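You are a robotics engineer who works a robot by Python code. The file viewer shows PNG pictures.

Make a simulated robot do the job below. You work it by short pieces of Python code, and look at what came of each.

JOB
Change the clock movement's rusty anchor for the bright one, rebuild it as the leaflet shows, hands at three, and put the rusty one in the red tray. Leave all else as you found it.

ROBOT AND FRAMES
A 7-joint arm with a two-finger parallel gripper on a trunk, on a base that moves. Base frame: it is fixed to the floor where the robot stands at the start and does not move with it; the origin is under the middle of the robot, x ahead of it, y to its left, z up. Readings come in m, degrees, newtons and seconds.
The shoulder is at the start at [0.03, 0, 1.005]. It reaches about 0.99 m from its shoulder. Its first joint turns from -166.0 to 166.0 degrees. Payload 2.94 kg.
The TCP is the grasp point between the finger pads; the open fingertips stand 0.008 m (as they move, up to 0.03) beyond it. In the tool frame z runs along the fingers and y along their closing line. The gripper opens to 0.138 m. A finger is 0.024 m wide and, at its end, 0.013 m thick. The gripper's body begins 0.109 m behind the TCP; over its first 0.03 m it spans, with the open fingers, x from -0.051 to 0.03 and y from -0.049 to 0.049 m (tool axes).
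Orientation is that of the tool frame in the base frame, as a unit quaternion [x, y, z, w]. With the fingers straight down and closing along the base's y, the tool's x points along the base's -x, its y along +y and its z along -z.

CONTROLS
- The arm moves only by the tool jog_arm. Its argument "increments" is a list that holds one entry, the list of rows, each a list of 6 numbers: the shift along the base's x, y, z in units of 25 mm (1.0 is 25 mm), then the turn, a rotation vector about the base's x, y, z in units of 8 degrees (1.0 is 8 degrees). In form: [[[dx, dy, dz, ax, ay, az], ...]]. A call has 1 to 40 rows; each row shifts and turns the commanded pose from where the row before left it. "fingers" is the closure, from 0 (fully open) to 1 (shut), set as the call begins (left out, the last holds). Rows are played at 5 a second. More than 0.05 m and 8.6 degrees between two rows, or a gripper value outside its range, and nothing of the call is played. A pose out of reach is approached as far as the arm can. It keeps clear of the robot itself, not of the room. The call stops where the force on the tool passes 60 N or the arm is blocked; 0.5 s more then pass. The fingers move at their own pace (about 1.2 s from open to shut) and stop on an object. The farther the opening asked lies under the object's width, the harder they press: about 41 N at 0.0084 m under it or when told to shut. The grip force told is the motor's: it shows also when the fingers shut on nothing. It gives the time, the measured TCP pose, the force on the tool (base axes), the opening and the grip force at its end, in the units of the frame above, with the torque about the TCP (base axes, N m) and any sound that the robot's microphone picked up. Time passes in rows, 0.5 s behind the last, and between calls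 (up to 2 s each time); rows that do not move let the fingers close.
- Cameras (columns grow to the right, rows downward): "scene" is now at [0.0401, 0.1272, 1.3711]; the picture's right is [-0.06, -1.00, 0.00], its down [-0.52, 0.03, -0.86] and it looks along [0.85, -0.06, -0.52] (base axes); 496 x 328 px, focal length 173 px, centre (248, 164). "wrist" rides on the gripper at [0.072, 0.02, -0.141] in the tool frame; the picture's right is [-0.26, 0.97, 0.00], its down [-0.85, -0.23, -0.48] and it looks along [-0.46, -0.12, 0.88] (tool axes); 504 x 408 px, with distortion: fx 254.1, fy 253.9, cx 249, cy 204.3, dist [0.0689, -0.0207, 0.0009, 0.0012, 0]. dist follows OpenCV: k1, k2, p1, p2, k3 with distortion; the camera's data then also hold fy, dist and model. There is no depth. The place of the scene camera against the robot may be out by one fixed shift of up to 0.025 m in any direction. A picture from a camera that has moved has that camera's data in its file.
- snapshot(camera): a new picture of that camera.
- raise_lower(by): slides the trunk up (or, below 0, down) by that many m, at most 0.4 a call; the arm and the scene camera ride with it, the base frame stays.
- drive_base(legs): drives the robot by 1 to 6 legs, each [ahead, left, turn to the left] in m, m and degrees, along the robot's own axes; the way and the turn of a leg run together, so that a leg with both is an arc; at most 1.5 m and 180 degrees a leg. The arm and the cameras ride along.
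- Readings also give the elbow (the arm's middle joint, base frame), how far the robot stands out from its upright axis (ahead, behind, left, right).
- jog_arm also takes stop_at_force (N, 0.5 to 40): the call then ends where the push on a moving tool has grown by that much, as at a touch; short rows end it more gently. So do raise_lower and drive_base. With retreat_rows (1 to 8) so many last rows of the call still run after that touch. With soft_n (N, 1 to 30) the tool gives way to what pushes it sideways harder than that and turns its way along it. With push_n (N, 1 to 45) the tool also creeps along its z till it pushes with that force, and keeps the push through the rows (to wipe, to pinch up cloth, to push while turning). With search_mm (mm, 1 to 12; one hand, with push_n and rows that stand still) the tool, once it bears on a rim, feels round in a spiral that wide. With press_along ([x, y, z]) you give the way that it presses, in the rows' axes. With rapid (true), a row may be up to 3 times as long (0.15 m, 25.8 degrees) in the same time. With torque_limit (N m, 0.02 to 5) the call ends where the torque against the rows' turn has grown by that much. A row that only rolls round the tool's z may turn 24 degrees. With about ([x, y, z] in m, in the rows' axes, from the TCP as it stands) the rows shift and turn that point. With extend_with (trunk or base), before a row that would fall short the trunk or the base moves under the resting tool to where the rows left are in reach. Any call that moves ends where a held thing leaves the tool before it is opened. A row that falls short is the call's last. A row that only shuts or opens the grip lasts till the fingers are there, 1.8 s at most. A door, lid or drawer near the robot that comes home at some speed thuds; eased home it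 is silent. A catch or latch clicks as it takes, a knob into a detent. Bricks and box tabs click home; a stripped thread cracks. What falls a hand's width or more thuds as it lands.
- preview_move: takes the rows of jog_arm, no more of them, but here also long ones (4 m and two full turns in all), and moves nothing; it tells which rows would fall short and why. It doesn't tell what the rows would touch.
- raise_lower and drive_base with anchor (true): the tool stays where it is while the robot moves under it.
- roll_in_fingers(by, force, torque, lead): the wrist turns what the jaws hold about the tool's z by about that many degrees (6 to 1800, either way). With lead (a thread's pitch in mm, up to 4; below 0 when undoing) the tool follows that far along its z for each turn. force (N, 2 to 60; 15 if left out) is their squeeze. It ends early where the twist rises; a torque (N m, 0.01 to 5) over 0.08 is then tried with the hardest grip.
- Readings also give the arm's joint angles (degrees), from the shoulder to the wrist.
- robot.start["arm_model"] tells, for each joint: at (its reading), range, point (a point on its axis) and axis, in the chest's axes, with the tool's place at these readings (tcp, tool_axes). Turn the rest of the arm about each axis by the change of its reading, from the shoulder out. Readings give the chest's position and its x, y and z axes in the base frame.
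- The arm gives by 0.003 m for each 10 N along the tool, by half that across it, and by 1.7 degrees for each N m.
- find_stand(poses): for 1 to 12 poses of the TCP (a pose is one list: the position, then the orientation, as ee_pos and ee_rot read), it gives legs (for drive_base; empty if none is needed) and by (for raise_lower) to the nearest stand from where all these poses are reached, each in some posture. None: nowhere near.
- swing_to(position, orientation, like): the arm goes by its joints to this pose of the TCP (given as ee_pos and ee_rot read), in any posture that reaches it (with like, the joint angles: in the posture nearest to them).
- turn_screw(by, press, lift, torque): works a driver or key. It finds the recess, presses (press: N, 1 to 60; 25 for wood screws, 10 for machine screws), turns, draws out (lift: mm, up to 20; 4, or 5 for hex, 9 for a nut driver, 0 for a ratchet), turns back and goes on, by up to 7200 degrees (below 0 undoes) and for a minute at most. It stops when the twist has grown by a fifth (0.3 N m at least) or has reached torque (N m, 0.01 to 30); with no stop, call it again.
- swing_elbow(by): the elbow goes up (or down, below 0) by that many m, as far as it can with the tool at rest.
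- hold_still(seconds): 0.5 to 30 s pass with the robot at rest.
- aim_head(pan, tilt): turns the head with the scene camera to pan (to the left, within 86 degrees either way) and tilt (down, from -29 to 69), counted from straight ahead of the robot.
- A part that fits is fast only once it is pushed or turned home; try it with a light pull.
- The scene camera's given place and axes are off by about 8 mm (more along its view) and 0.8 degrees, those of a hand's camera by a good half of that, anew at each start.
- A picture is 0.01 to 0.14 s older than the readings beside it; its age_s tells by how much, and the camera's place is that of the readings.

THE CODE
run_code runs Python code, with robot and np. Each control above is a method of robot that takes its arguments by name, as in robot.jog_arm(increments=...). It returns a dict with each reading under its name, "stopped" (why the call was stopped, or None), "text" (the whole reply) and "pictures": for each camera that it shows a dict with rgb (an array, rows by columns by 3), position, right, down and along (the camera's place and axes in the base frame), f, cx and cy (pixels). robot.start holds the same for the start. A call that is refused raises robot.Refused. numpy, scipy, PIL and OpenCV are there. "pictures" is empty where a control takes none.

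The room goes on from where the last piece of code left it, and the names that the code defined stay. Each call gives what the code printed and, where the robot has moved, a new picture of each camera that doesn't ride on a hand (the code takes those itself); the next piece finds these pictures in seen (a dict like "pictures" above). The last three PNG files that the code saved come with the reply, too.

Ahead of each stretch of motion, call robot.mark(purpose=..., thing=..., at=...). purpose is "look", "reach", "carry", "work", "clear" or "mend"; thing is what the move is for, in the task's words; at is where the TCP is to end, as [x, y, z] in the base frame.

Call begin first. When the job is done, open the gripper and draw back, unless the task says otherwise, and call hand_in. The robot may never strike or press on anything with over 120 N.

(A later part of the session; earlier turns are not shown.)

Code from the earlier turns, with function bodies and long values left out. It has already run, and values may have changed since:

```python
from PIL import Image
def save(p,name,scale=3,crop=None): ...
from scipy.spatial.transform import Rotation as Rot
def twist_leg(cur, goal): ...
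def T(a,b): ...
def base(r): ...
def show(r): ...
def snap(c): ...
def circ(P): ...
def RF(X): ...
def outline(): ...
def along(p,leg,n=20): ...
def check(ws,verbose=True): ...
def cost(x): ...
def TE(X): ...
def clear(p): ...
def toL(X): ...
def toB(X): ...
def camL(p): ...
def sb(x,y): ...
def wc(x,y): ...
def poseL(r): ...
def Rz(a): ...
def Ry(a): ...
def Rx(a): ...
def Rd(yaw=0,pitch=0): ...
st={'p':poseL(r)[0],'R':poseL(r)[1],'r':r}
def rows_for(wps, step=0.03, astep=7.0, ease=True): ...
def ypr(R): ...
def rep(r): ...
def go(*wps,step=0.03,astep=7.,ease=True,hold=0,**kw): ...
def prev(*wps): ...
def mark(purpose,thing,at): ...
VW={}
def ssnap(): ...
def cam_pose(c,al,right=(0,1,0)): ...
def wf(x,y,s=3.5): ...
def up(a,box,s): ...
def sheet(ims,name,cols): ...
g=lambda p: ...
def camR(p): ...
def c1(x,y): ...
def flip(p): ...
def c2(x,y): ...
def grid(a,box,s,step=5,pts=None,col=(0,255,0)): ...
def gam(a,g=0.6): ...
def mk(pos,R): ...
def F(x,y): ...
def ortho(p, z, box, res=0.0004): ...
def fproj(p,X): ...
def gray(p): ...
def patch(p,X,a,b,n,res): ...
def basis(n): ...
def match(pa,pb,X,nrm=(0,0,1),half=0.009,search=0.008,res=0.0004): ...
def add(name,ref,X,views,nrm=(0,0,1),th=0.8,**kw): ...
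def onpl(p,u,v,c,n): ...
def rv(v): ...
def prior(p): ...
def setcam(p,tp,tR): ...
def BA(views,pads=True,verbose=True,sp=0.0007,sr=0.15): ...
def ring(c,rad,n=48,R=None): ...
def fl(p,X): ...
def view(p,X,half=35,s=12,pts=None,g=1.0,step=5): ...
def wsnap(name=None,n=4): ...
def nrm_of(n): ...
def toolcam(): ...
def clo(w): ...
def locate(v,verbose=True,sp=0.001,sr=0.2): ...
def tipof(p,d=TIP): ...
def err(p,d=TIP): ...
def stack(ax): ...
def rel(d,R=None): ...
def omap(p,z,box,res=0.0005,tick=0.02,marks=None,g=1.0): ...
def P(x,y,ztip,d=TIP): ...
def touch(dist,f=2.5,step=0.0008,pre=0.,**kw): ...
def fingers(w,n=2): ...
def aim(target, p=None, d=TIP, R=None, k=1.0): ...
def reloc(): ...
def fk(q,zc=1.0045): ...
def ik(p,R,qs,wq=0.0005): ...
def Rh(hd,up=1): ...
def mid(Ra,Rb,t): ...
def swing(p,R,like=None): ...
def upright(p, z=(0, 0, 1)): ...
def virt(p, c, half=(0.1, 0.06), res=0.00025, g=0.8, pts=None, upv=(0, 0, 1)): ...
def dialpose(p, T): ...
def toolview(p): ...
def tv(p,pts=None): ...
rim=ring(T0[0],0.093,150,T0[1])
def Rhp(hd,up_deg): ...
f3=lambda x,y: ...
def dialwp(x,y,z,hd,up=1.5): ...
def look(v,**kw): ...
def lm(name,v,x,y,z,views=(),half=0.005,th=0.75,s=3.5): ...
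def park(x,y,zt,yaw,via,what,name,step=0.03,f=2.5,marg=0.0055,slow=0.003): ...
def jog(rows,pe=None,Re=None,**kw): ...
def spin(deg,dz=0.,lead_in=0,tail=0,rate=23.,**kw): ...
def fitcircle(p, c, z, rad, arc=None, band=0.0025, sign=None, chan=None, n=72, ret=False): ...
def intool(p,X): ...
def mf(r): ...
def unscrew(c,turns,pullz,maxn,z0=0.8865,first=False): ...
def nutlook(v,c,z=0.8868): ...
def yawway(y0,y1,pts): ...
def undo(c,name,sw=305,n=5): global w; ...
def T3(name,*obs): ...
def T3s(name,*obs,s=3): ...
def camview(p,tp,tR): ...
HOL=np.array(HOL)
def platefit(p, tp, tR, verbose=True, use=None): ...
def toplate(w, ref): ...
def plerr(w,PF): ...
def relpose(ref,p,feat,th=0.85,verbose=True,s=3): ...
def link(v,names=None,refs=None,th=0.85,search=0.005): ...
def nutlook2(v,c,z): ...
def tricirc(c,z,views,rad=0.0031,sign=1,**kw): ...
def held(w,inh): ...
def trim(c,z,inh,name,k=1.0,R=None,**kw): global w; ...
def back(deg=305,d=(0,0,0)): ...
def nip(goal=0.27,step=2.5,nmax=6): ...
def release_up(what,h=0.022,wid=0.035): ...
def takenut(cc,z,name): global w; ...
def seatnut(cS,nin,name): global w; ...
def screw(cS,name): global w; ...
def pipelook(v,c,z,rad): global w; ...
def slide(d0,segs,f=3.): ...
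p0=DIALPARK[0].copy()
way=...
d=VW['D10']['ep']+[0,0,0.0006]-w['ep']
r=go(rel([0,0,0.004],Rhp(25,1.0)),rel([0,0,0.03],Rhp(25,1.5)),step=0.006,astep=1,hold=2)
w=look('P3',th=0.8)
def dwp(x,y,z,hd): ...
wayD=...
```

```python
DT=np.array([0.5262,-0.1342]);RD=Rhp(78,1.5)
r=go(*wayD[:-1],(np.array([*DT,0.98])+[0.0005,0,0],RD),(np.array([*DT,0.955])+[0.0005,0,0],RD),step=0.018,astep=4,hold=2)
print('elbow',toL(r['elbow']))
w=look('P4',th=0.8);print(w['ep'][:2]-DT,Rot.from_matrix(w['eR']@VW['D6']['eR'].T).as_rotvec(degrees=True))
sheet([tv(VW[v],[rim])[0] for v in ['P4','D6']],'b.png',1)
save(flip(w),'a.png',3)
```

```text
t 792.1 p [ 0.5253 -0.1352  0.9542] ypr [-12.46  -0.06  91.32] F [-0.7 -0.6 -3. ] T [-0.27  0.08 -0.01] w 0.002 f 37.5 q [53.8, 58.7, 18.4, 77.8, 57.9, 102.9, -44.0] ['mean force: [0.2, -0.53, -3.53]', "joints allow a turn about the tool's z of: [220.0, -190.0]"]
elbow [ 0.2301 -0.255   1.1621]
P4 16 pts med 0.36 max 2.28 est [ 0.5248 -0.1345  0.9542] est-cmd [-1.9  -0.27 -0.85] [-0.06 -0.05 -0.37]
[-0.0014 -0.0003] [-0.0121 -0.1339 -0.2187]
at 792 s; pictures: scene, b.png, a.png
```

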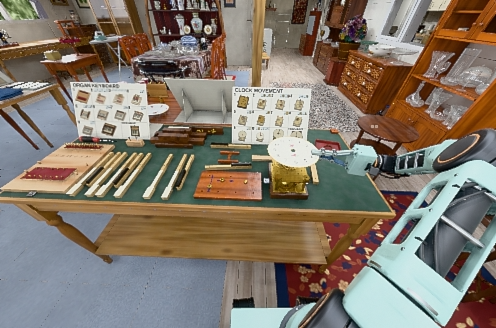

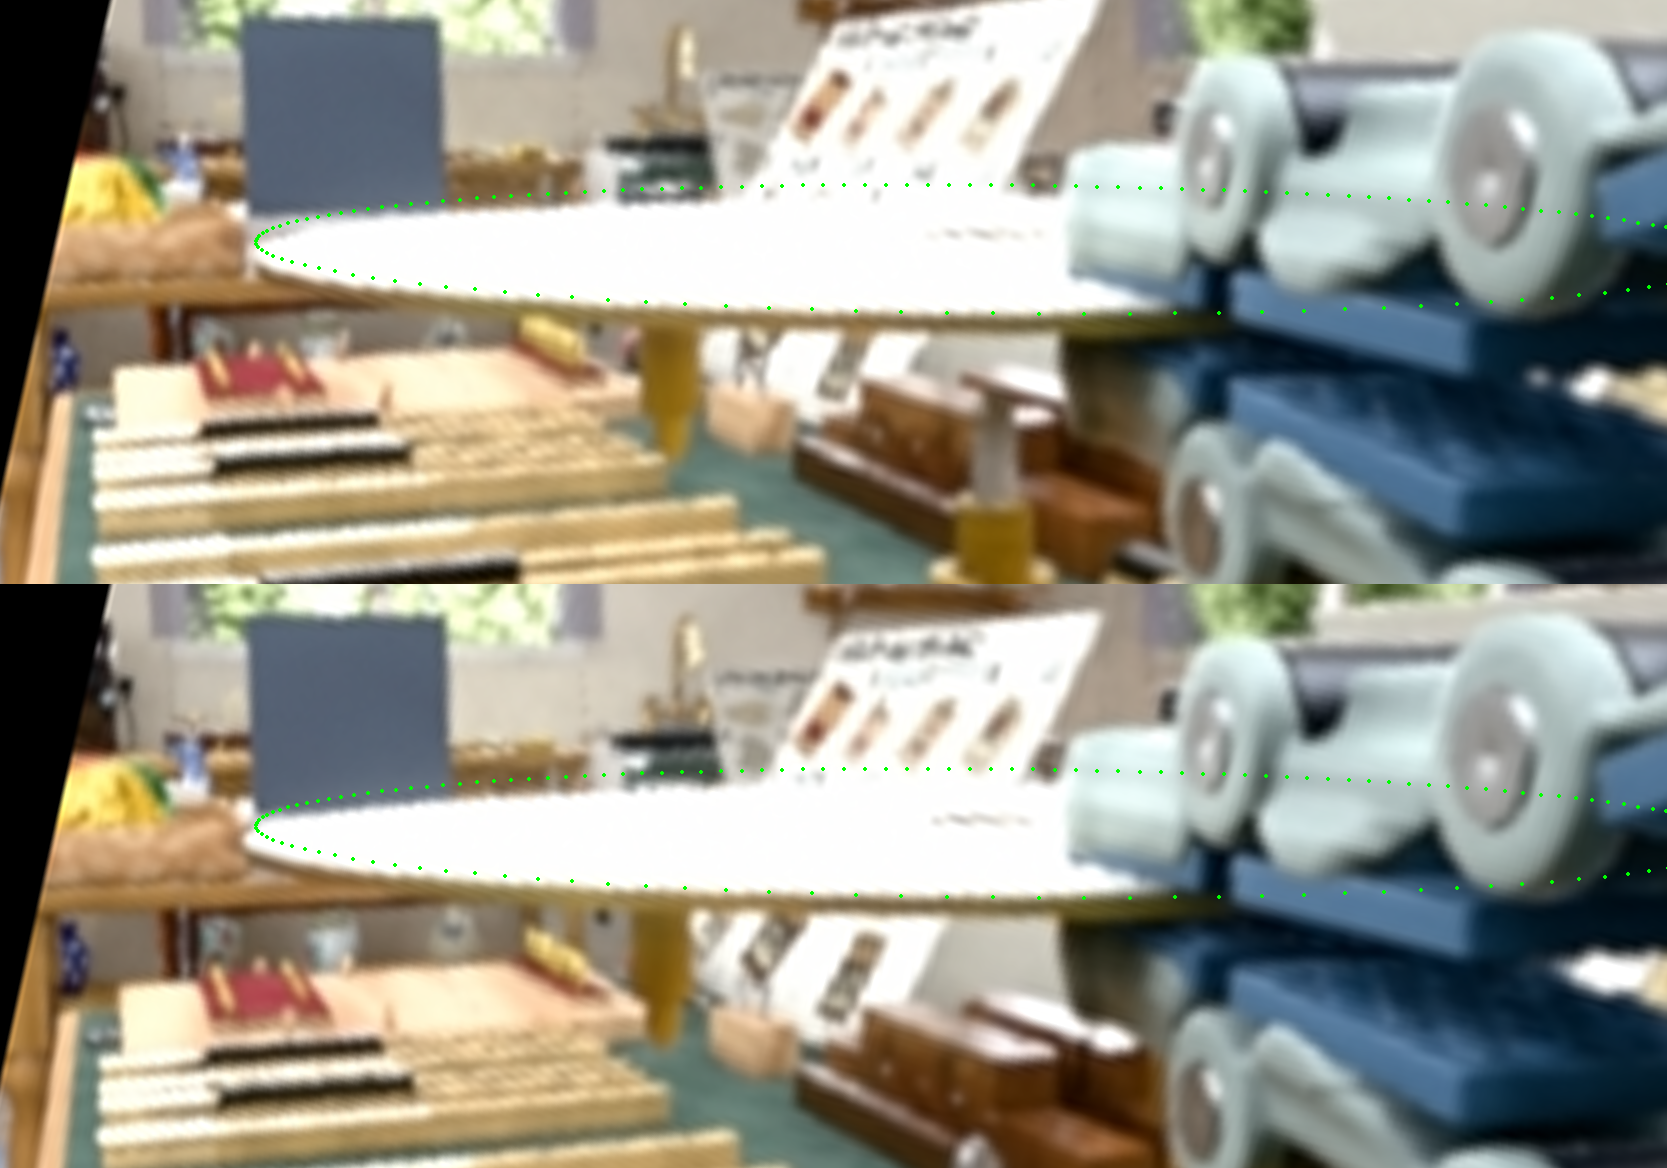

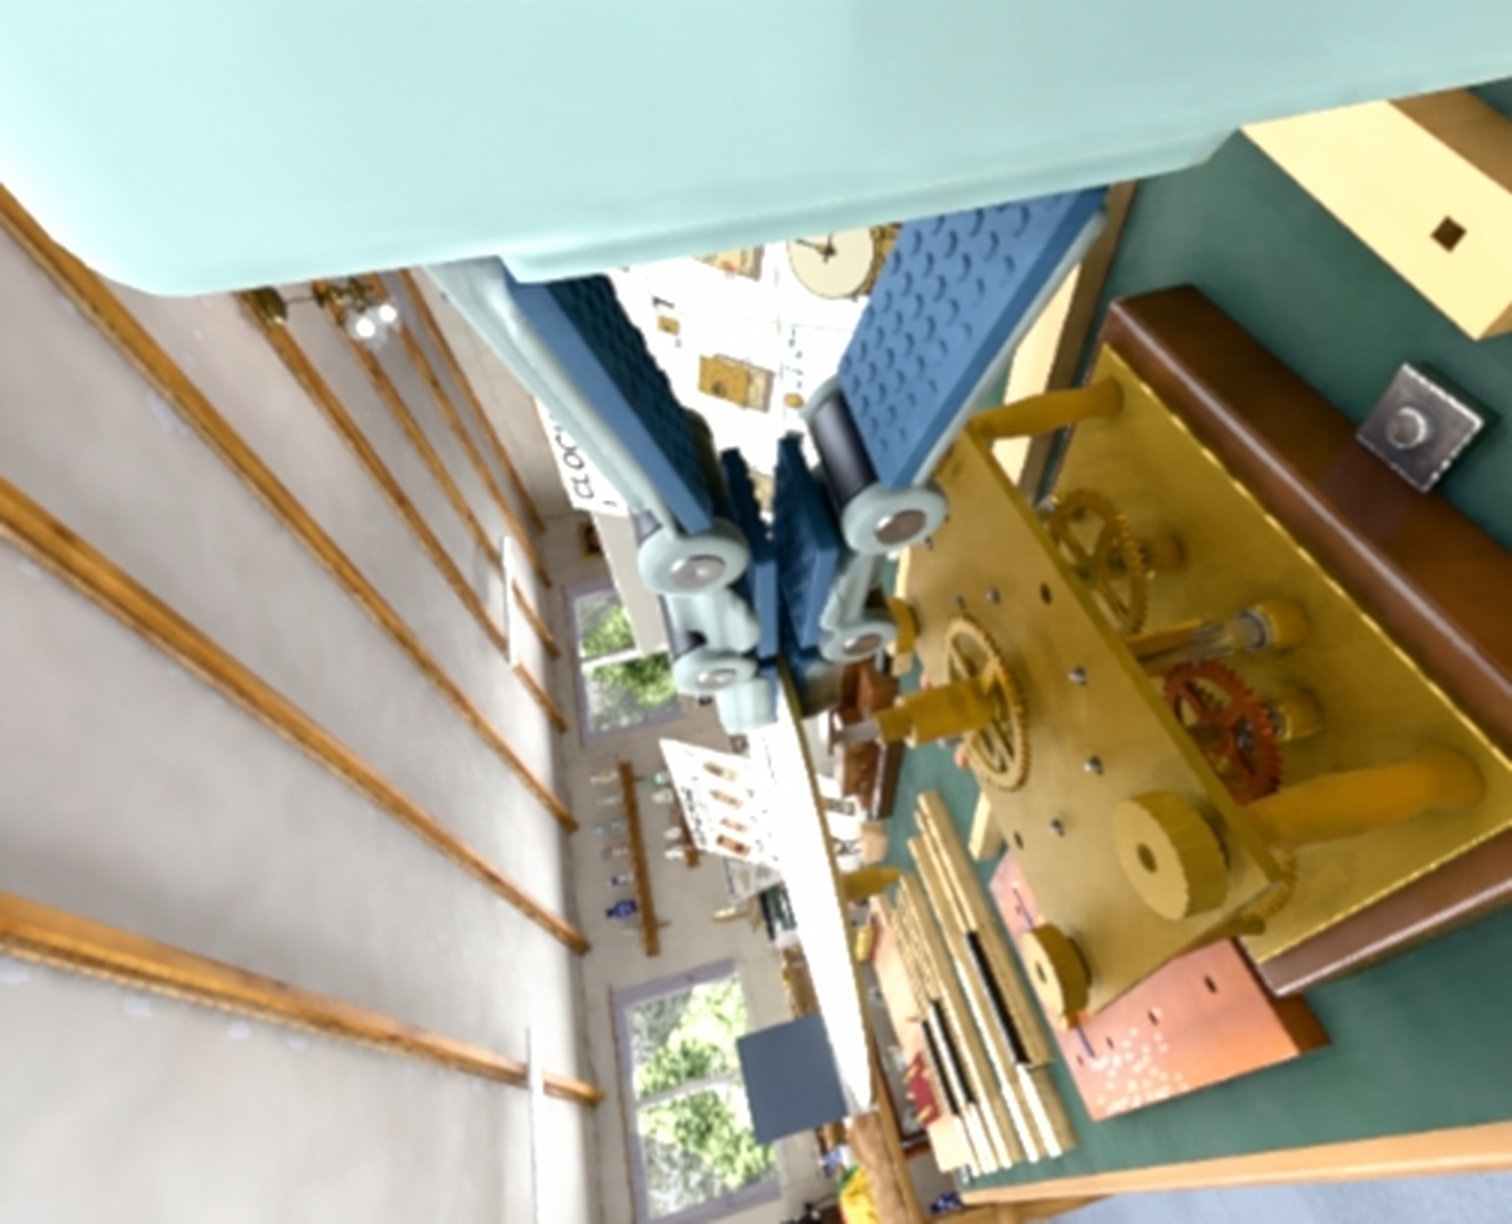

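```python
r=go(rel([0.0011,0.0002,-0.008],Rz(0.15)@st['R']),rel([0.0011,0.0002,-0.0305],Rz(0.15)@st['R']),step=0.005,hold=2,stop_at_force=3)
w=look('P5',th=0.8);print(w['ep'][:2]-DT,Rot.from_matrix(w['eR']@VW['D5']['eR'].T).as_rotvec(degrees=True))
pts=[[[*h[:2]+np.array([-0.00035,0.00015]),0.8735]] for h in HOL[11:14]]
sheet([virt(VW[n],[0.54,-0.05,0.897],(0.09,0.035),0.0001,0.8,pts=pts)[0] for n in ('P5','D5')],'a.png',1)
```

```text
t 794.5 p [ 0.5264 -0.1351  0.924 ] ypr [-12.04  -0.3   91.27] F [-0.3 -0.2 -3.3] T [-0.27  0.08 -0.01] w 0.002 f 37.4 q [53.2, 62.5, 17.9, 75.9, 56.6, 102.5, -45.7] ['mean force: [-0.18, 0.36, -3.23]', "joints allow a turn about the tool's z of: [220.0, -180.0]"]
P5 18 pts med 0.26 max 2.22 est [ 0.5261 -0.1348  0.9238] est-cmd [-1.68 -0.82 -0.71] [-0.05  0.1  -0.02]
[-0.0001 -0.0006] [ 0.0937 -0.0463  0.1903]
at 795 s; pictures: scene, a.png
```

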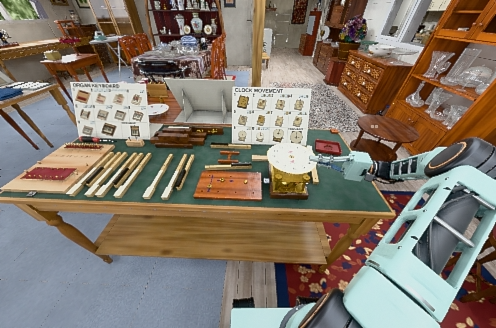

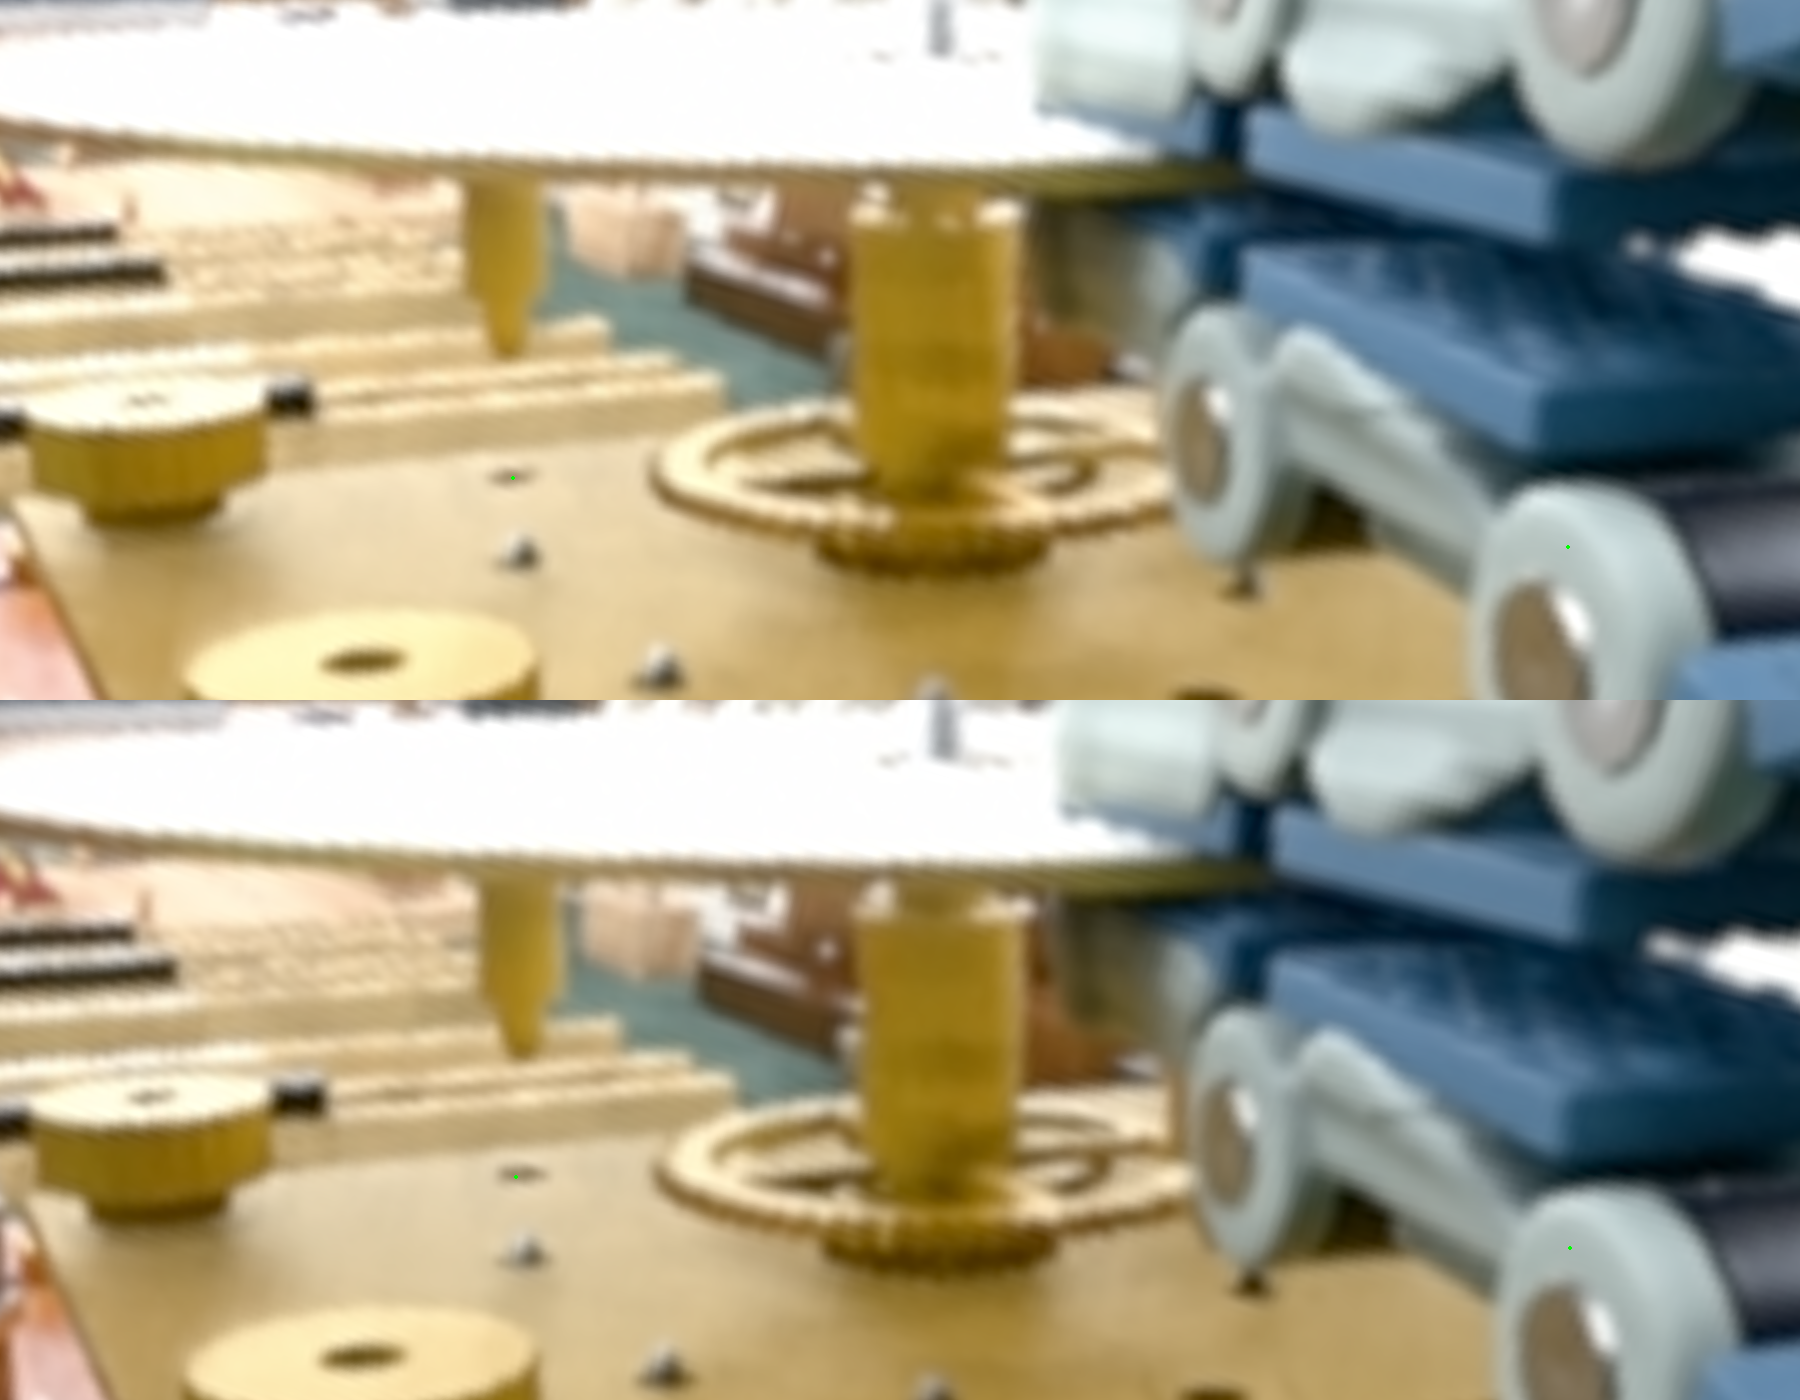

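```python
r=slide([0.0002,0.0005,-0.003],[(0.008,0.002),(0.0135,0.0008)],f=4.5);print(mf(r))
w=look('P6',th=0.8);print(w['ep'],VW['D3']['ep'])
sheet([virt(VW[n],[0.54,-0.05,0.892],(0.09,0.035),0.0001,0.8,pts=pts)[0] for n in ('P6','D3')],'a.png',1)
```

```text
t 799.6 p [ 0.5262 -0.1342  0.9033] ypr [-11.89  -0.09  91.57] F [ 0.3 -0.4 -0.1] T [-0.19 -0.03  0.02] w 0.002 f 37.2 q [52.9, 65.1, 17.7, 74.8, 55.9, 102.1, -47.2] ["joints allow a turn about the tool's z of: [220.0, -180.0]", "stopped in row 23: the force on the tool changed by as much as was asked; the commanded pose now lies on the row's line, as far along as the tool got"]
[ 0.2542 -0.368  -0.1   ]
P6 16 pts med 0.24 max 1.13 est [ 0.526  -0.1337  0.9033] est-cmd [-2.04 -0.19  0.03] [ 0.02  0.05 -0.09]
[ 0.526  -0.1337  0.9033] [ 0.5274 -0.1355  0.903 ]
at 800 s; pictures: scene, a.png
```

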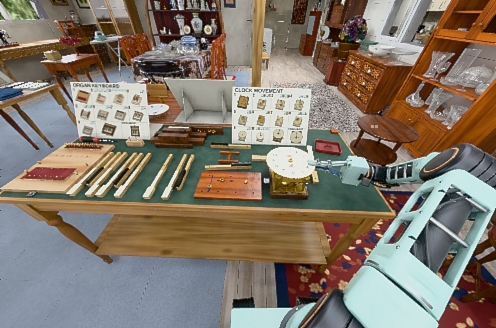

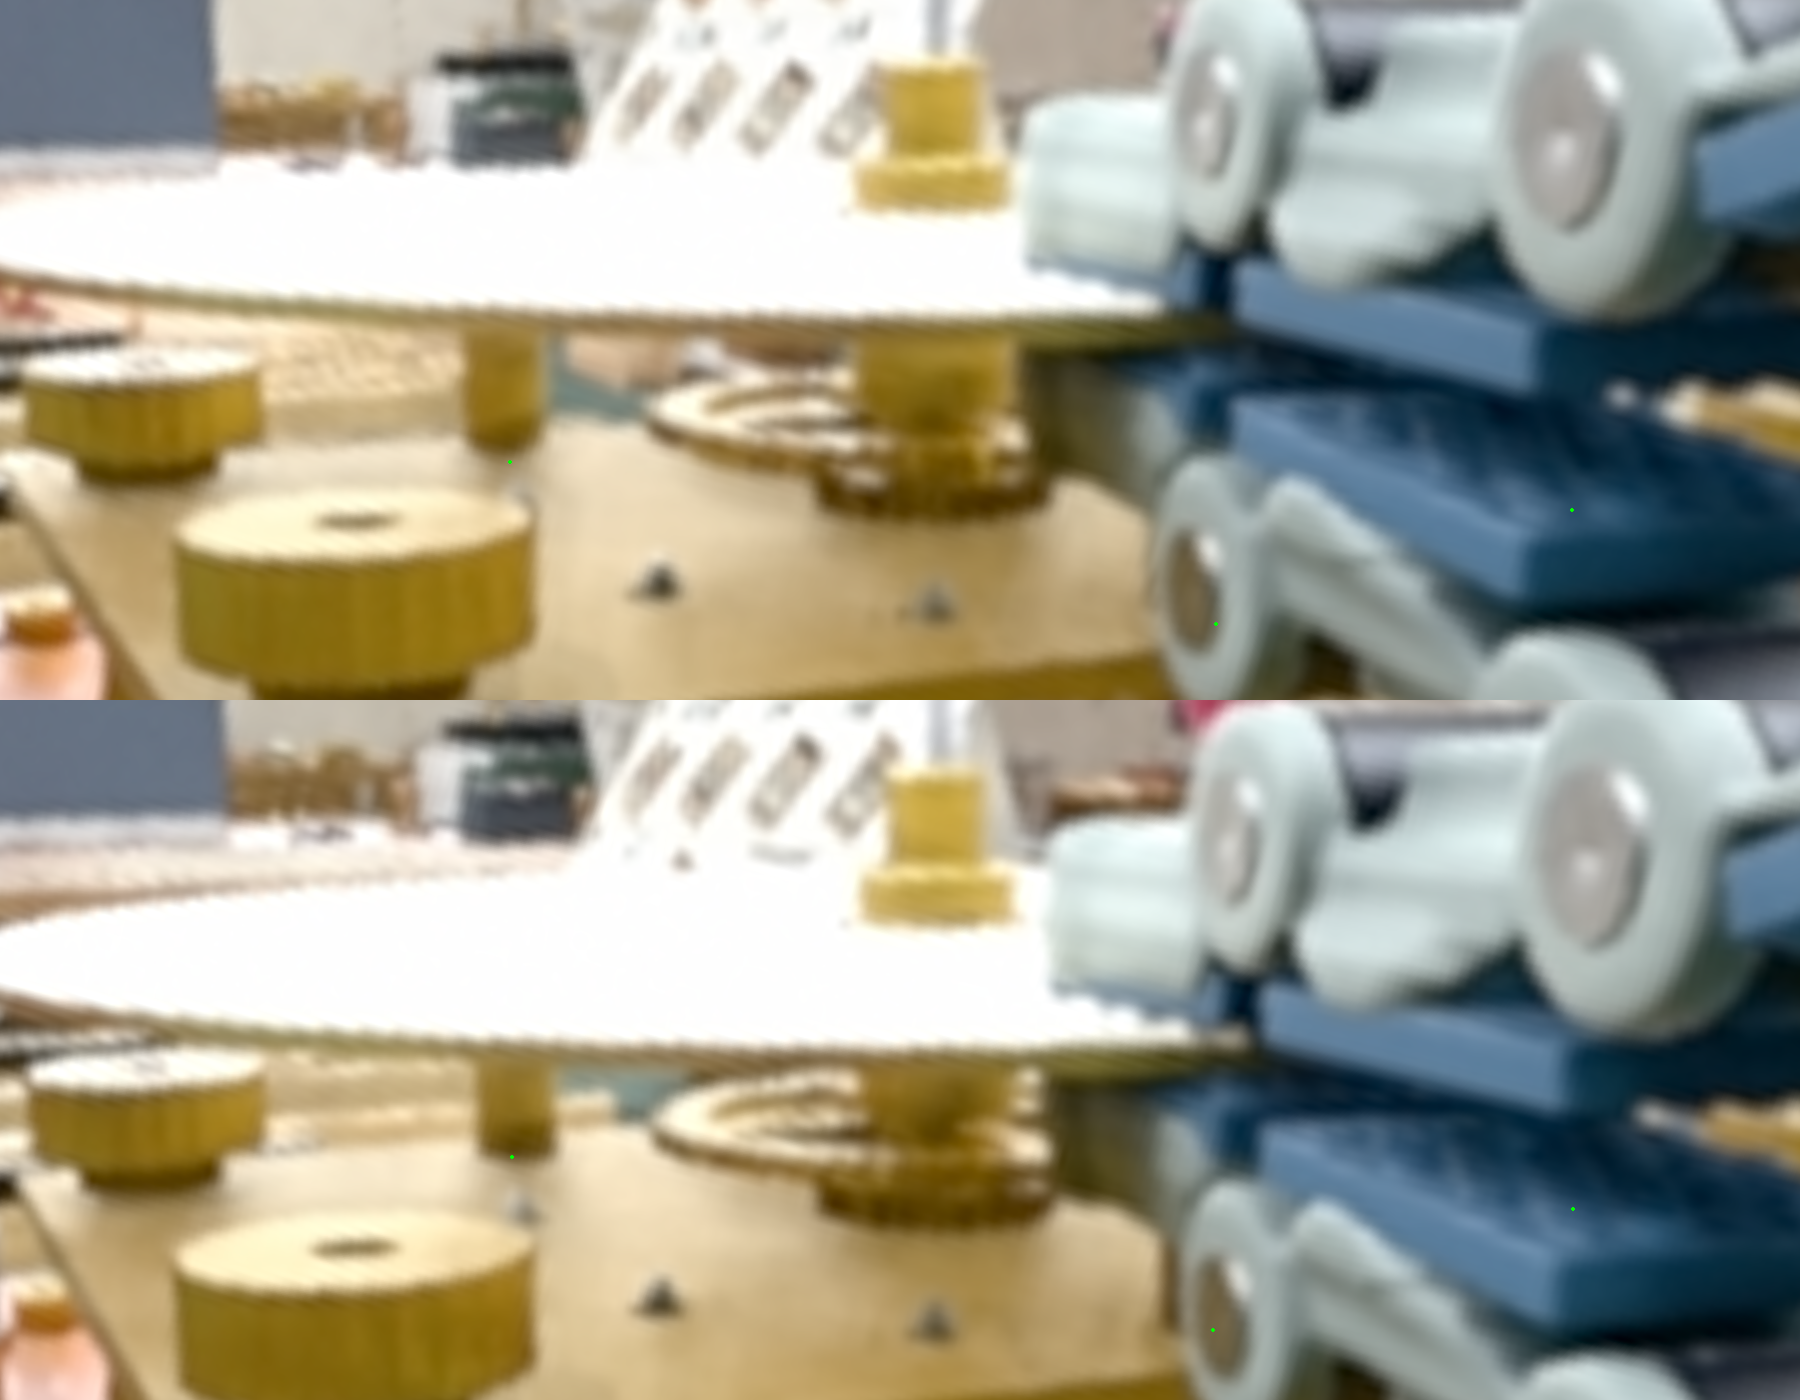

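```python
r=go((st['p'],st['R']@Rx(1.4)),ease=False)
mark('clear','dial',st['p']-Rh(78)[:,2]*0.055)
r=fingers(0.014,2);w=look('P7',th=0.8)
r=go(rel(-Rh(78)[:,2]*0.056),step=0.014,stop_at_force=4)
w=look('P8',th=0.8)
sheet([virt(VW[n],[0.54,-0.05,0.892],(0.09,0.026),0.0001,0.8,pts=pts)[0] for n in ('P8','D1','P7')],'a.png',1)
for v in ['HRpa','HRpb','HRpc','C11','C12','C13','C14','B4','B5','B6','C7','C8','C9','C10','B1','B2','B3','C3','C4','C5','C6']:
    p=VW[v];print(v,tipof(p),np.round(ypr(p['eR']),2),p['w'])
```

```text
t 800.0 p [ 0.5262 -0.134   0.9037] ypr [-12.05  -0.05  90.75] F [ 0.2 -0.8  0.6] T [ 0.05  0.05 -0.01] w 0.002 f 37.6 q [52.9, 64.5, 17.5, 75.1, 55.6, 101.6, -47.3] ["joints allow a turn about the tool's z of: [220.0, -180.0]"]
t 800.8 p [ 0.525  -0.1346  0.9021] ypr [-11.97   0.12  90.23] F [-0.2  0.5 -0.3] T [ 0.02  0.04 -0.01] w 0.014 f 0.1 q [52.8, 64.3, 17.3, 75.2, 55.4, 101.3, -47.4] ['mean force: [0.23, -0.22, 0.18]', "joints allow a turn about the tool's z of: [220.0, -180.0]"]
P7 15 pts med 0.21 max 0.85 est [ 0.5255 -0.1335  0.903 ] est-cmd [-2.52 -0.01 -0.25] [-0.06 -0.18 -0.14]
t 803.6 p [ 0.5143 -0.1893  0.9036] ypr [-11.97   0.12  90.23] F [ 0.4 -0.2  0.1] T [ 0.   -0.04  0.02] w 0.014 f 0.0 q [57.4, 69.0, 19.9, 65.4, 51.1, 106.2, -42.6] ["joints allow a turn about the tool's z of: [220.0, -180.0]"]
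P8 17 pts med 0.26 max 2.72 est [ 0.5138 -0.1884  0.9039] est-cmd [-2.59 -0.14  0.55] [-0.15 -0.26 -0.21]
HRpa [0.5411 0.2336 0.8014] [90.06  0.01 -0.04] 0.018
HRpb [0.5412 0.2339 0.7957] [90.06 -0.01 -0.06] 0.018
HRpc [0.5411 0.2339 0.7958] [90.02  0.04 -0.12] 0.0282
C11 [ 0.5476 -0.0448  0.9489] [90.03  0.16  0.16] 0.0276
C12 [ 0.547  -0.0443  0.912 ] [90.02  0.13  0.14] 0.0257
C13 [ 0.547 -0.044  0.912] [90.01  0.13  0.15] 0.018
C14 [ 0.547  -0.0438  0.945 ] [89.99  0.07  0.15] 0.018
B4 [0.505  0.2848 0.8008] [ 0.13  0.07 -0.03] 0.0163
B5 [0.5052 0.2847 0.7955] [ 0.14  0.07 -0.02] 0.0163
B6 [0.5051 0.2847 0.7961] [0.12 0.12 0.1 ] 0.0276
C7 [ 0.5472 -0.045   0.9509] [0.16 0.06 0.28] 0.0266
C8 [ 0.5478 -0.0439  0.9219] [0.18 0.03 0.27] 0.0231
C9 [ 0.5479 -0.0441  0.9218] [ 0.19  0.01 -0.24] 0.0163
C10 [ 0.5477 -0.0436  0.9474] [ 0.18  0.11 -0.24] 0.0163
B1 [0.5307 0.1347 0.8038] [0.14 0.02 0.04] 0.0159
B2 [0.5299 0.1345 0.7964] [0.16 0.02 0.05] 0.0159
B3 [0.5298 0.1345 0.7965] [0.14 0.02 0.04] 0.0266
C3 [ 0.5464 -0.0438  0.9632] [ 0.2  -0.03 -0.15] 0.0298
C4 [ 0.5481 -0.0445  0.9319] [ 0.19 -0.03 -0.1 ] 0.0241
C5 [ 0.5481 -0.0436  0.9315] [ 0.21  0.   -0.15] 0.0159
C6 [ 0.5473 -0.0435  0.937 ] [ 0.23  0.08 -0.14] 0.0159
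at 804 s; pictures: scene, a.png
```

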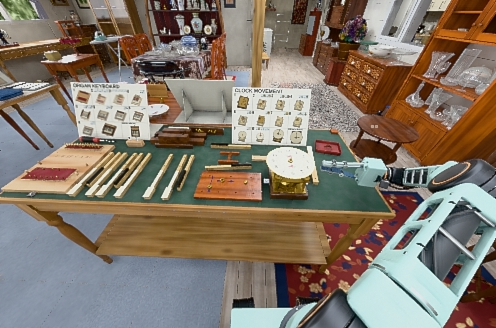

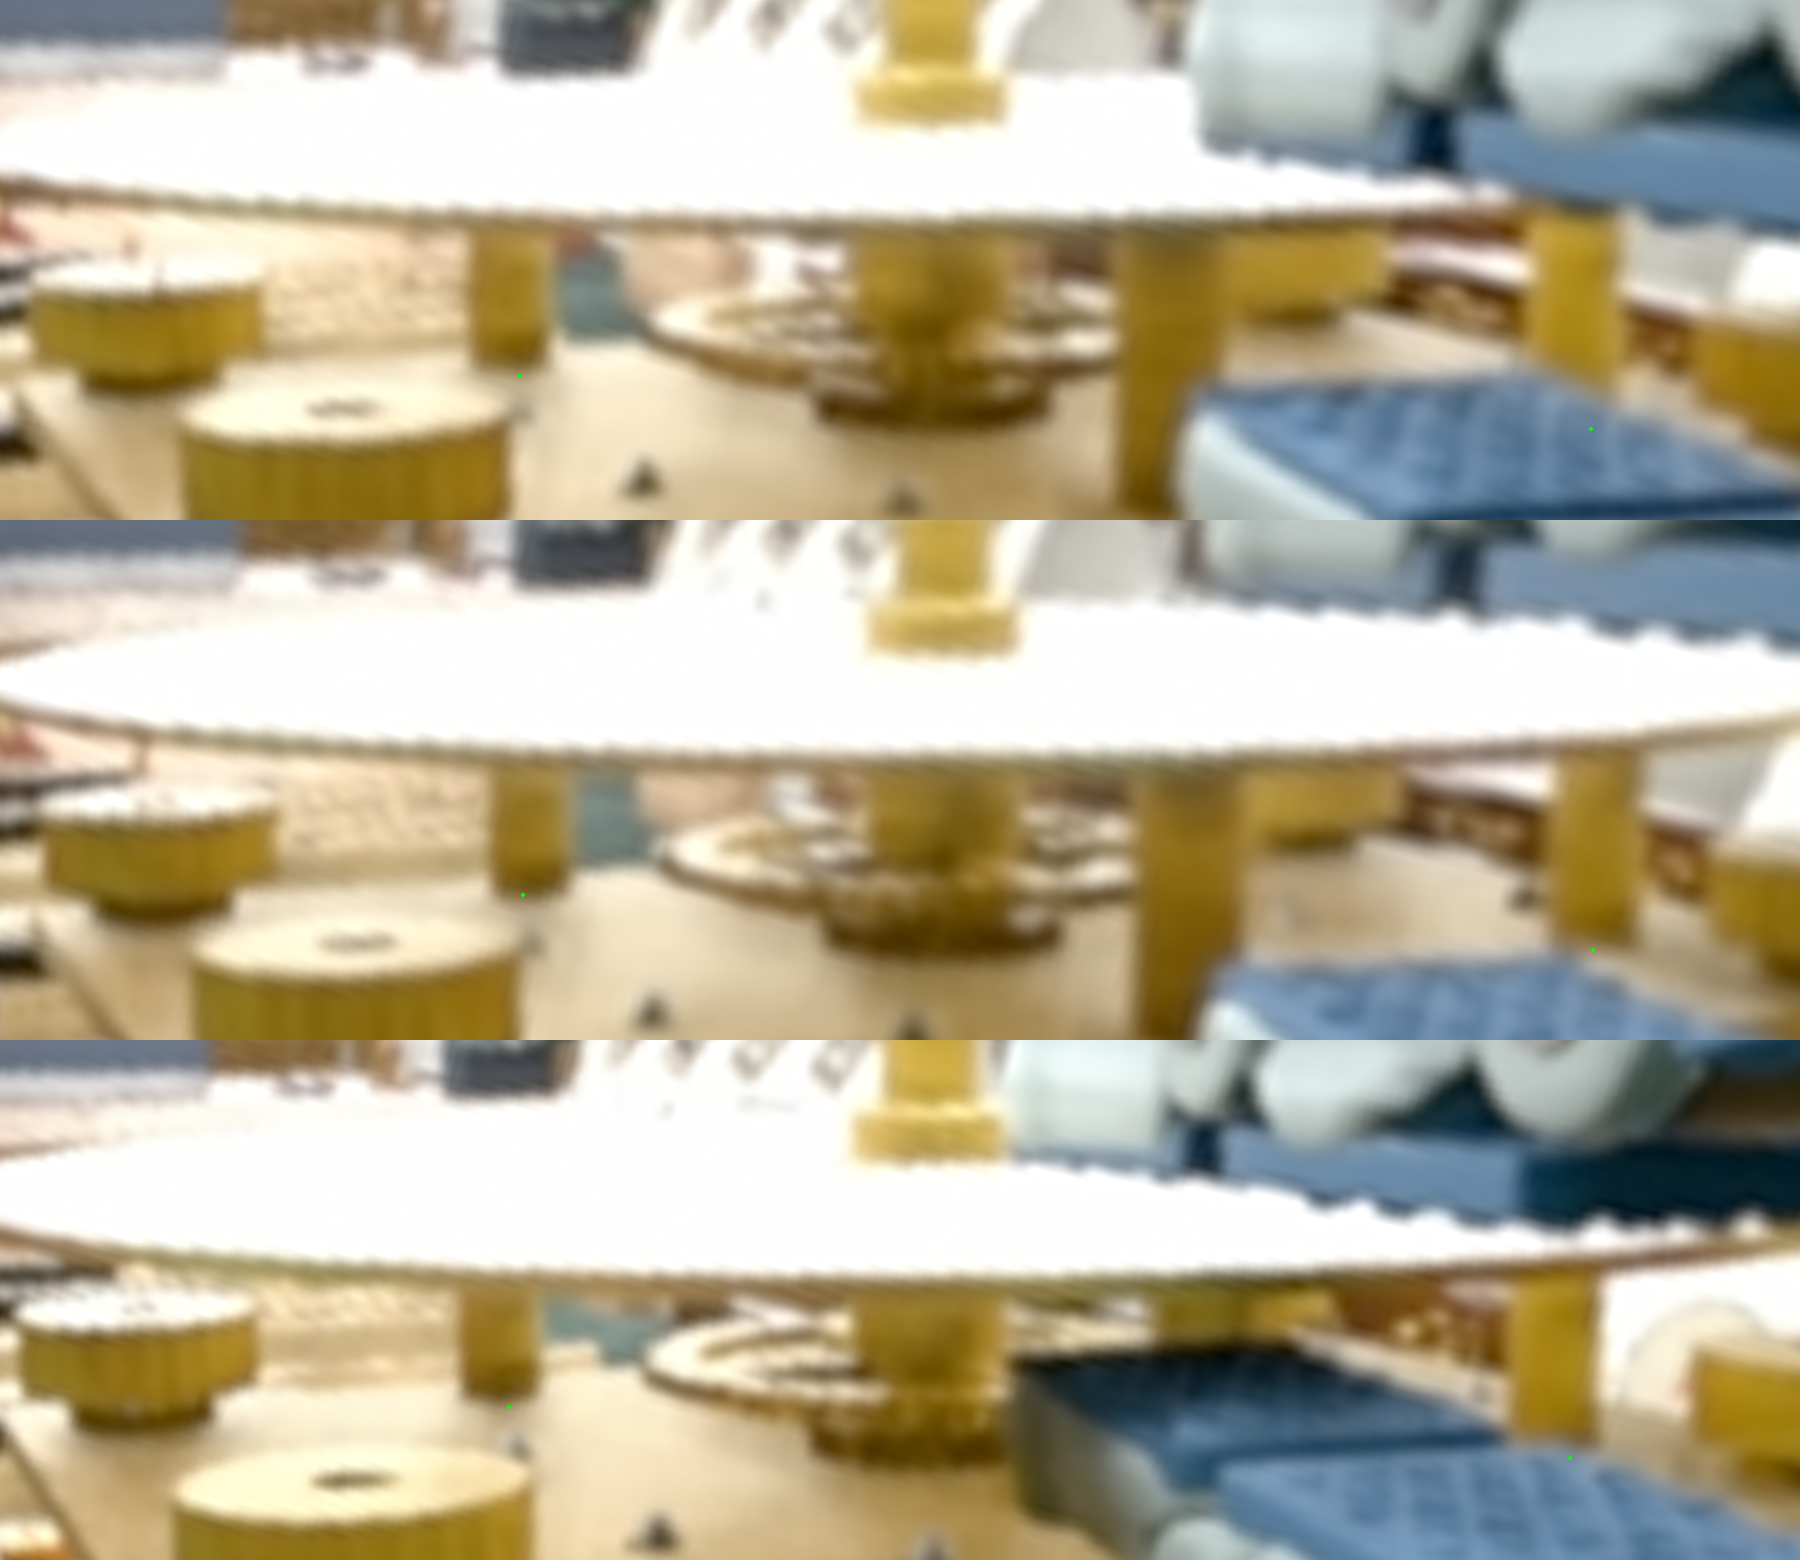

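```python
sheet([omap(VW[v],z,(0.445,0.65,-0.146,0.059),0.00033,0.02) for v,z in [('C1',0.9046),('C3',0.9046),('C7',0.9046),('C11',0.9046),('C14',0.9046),('D0',0.9046)]],'a.png',3)
sheet([view(VW[v],tipof(VW[v]),52,6) for v in ['C12','C13','C14','HRpb','HRpc','C11']],'b.png',3)
Ra=st['R'];Rb_=Rd(90);cH=np.array([0.5412,0.2339])
wayH=[(st['p']+[-0.002,-0.004,0.06],mid(Ra,Rb_,0.08)),(np.array([0.51,-0.12,1.02]),mid(Ra,Rb_,0.4)),(np.array([0.525,0.04,1.015]),mid(Ra,Rb_,0.78)),(np.array([0.538,0.2,0.93]),Rb_),(P(*cH,0.85),Rb_),(P(*cH,0.812),Rb_)]
prev(*wayH,(P(*cH,0.796),Rb_))
```

```text
every row is in reach
at 804 s; pictures: scene, a.png, b.png
```

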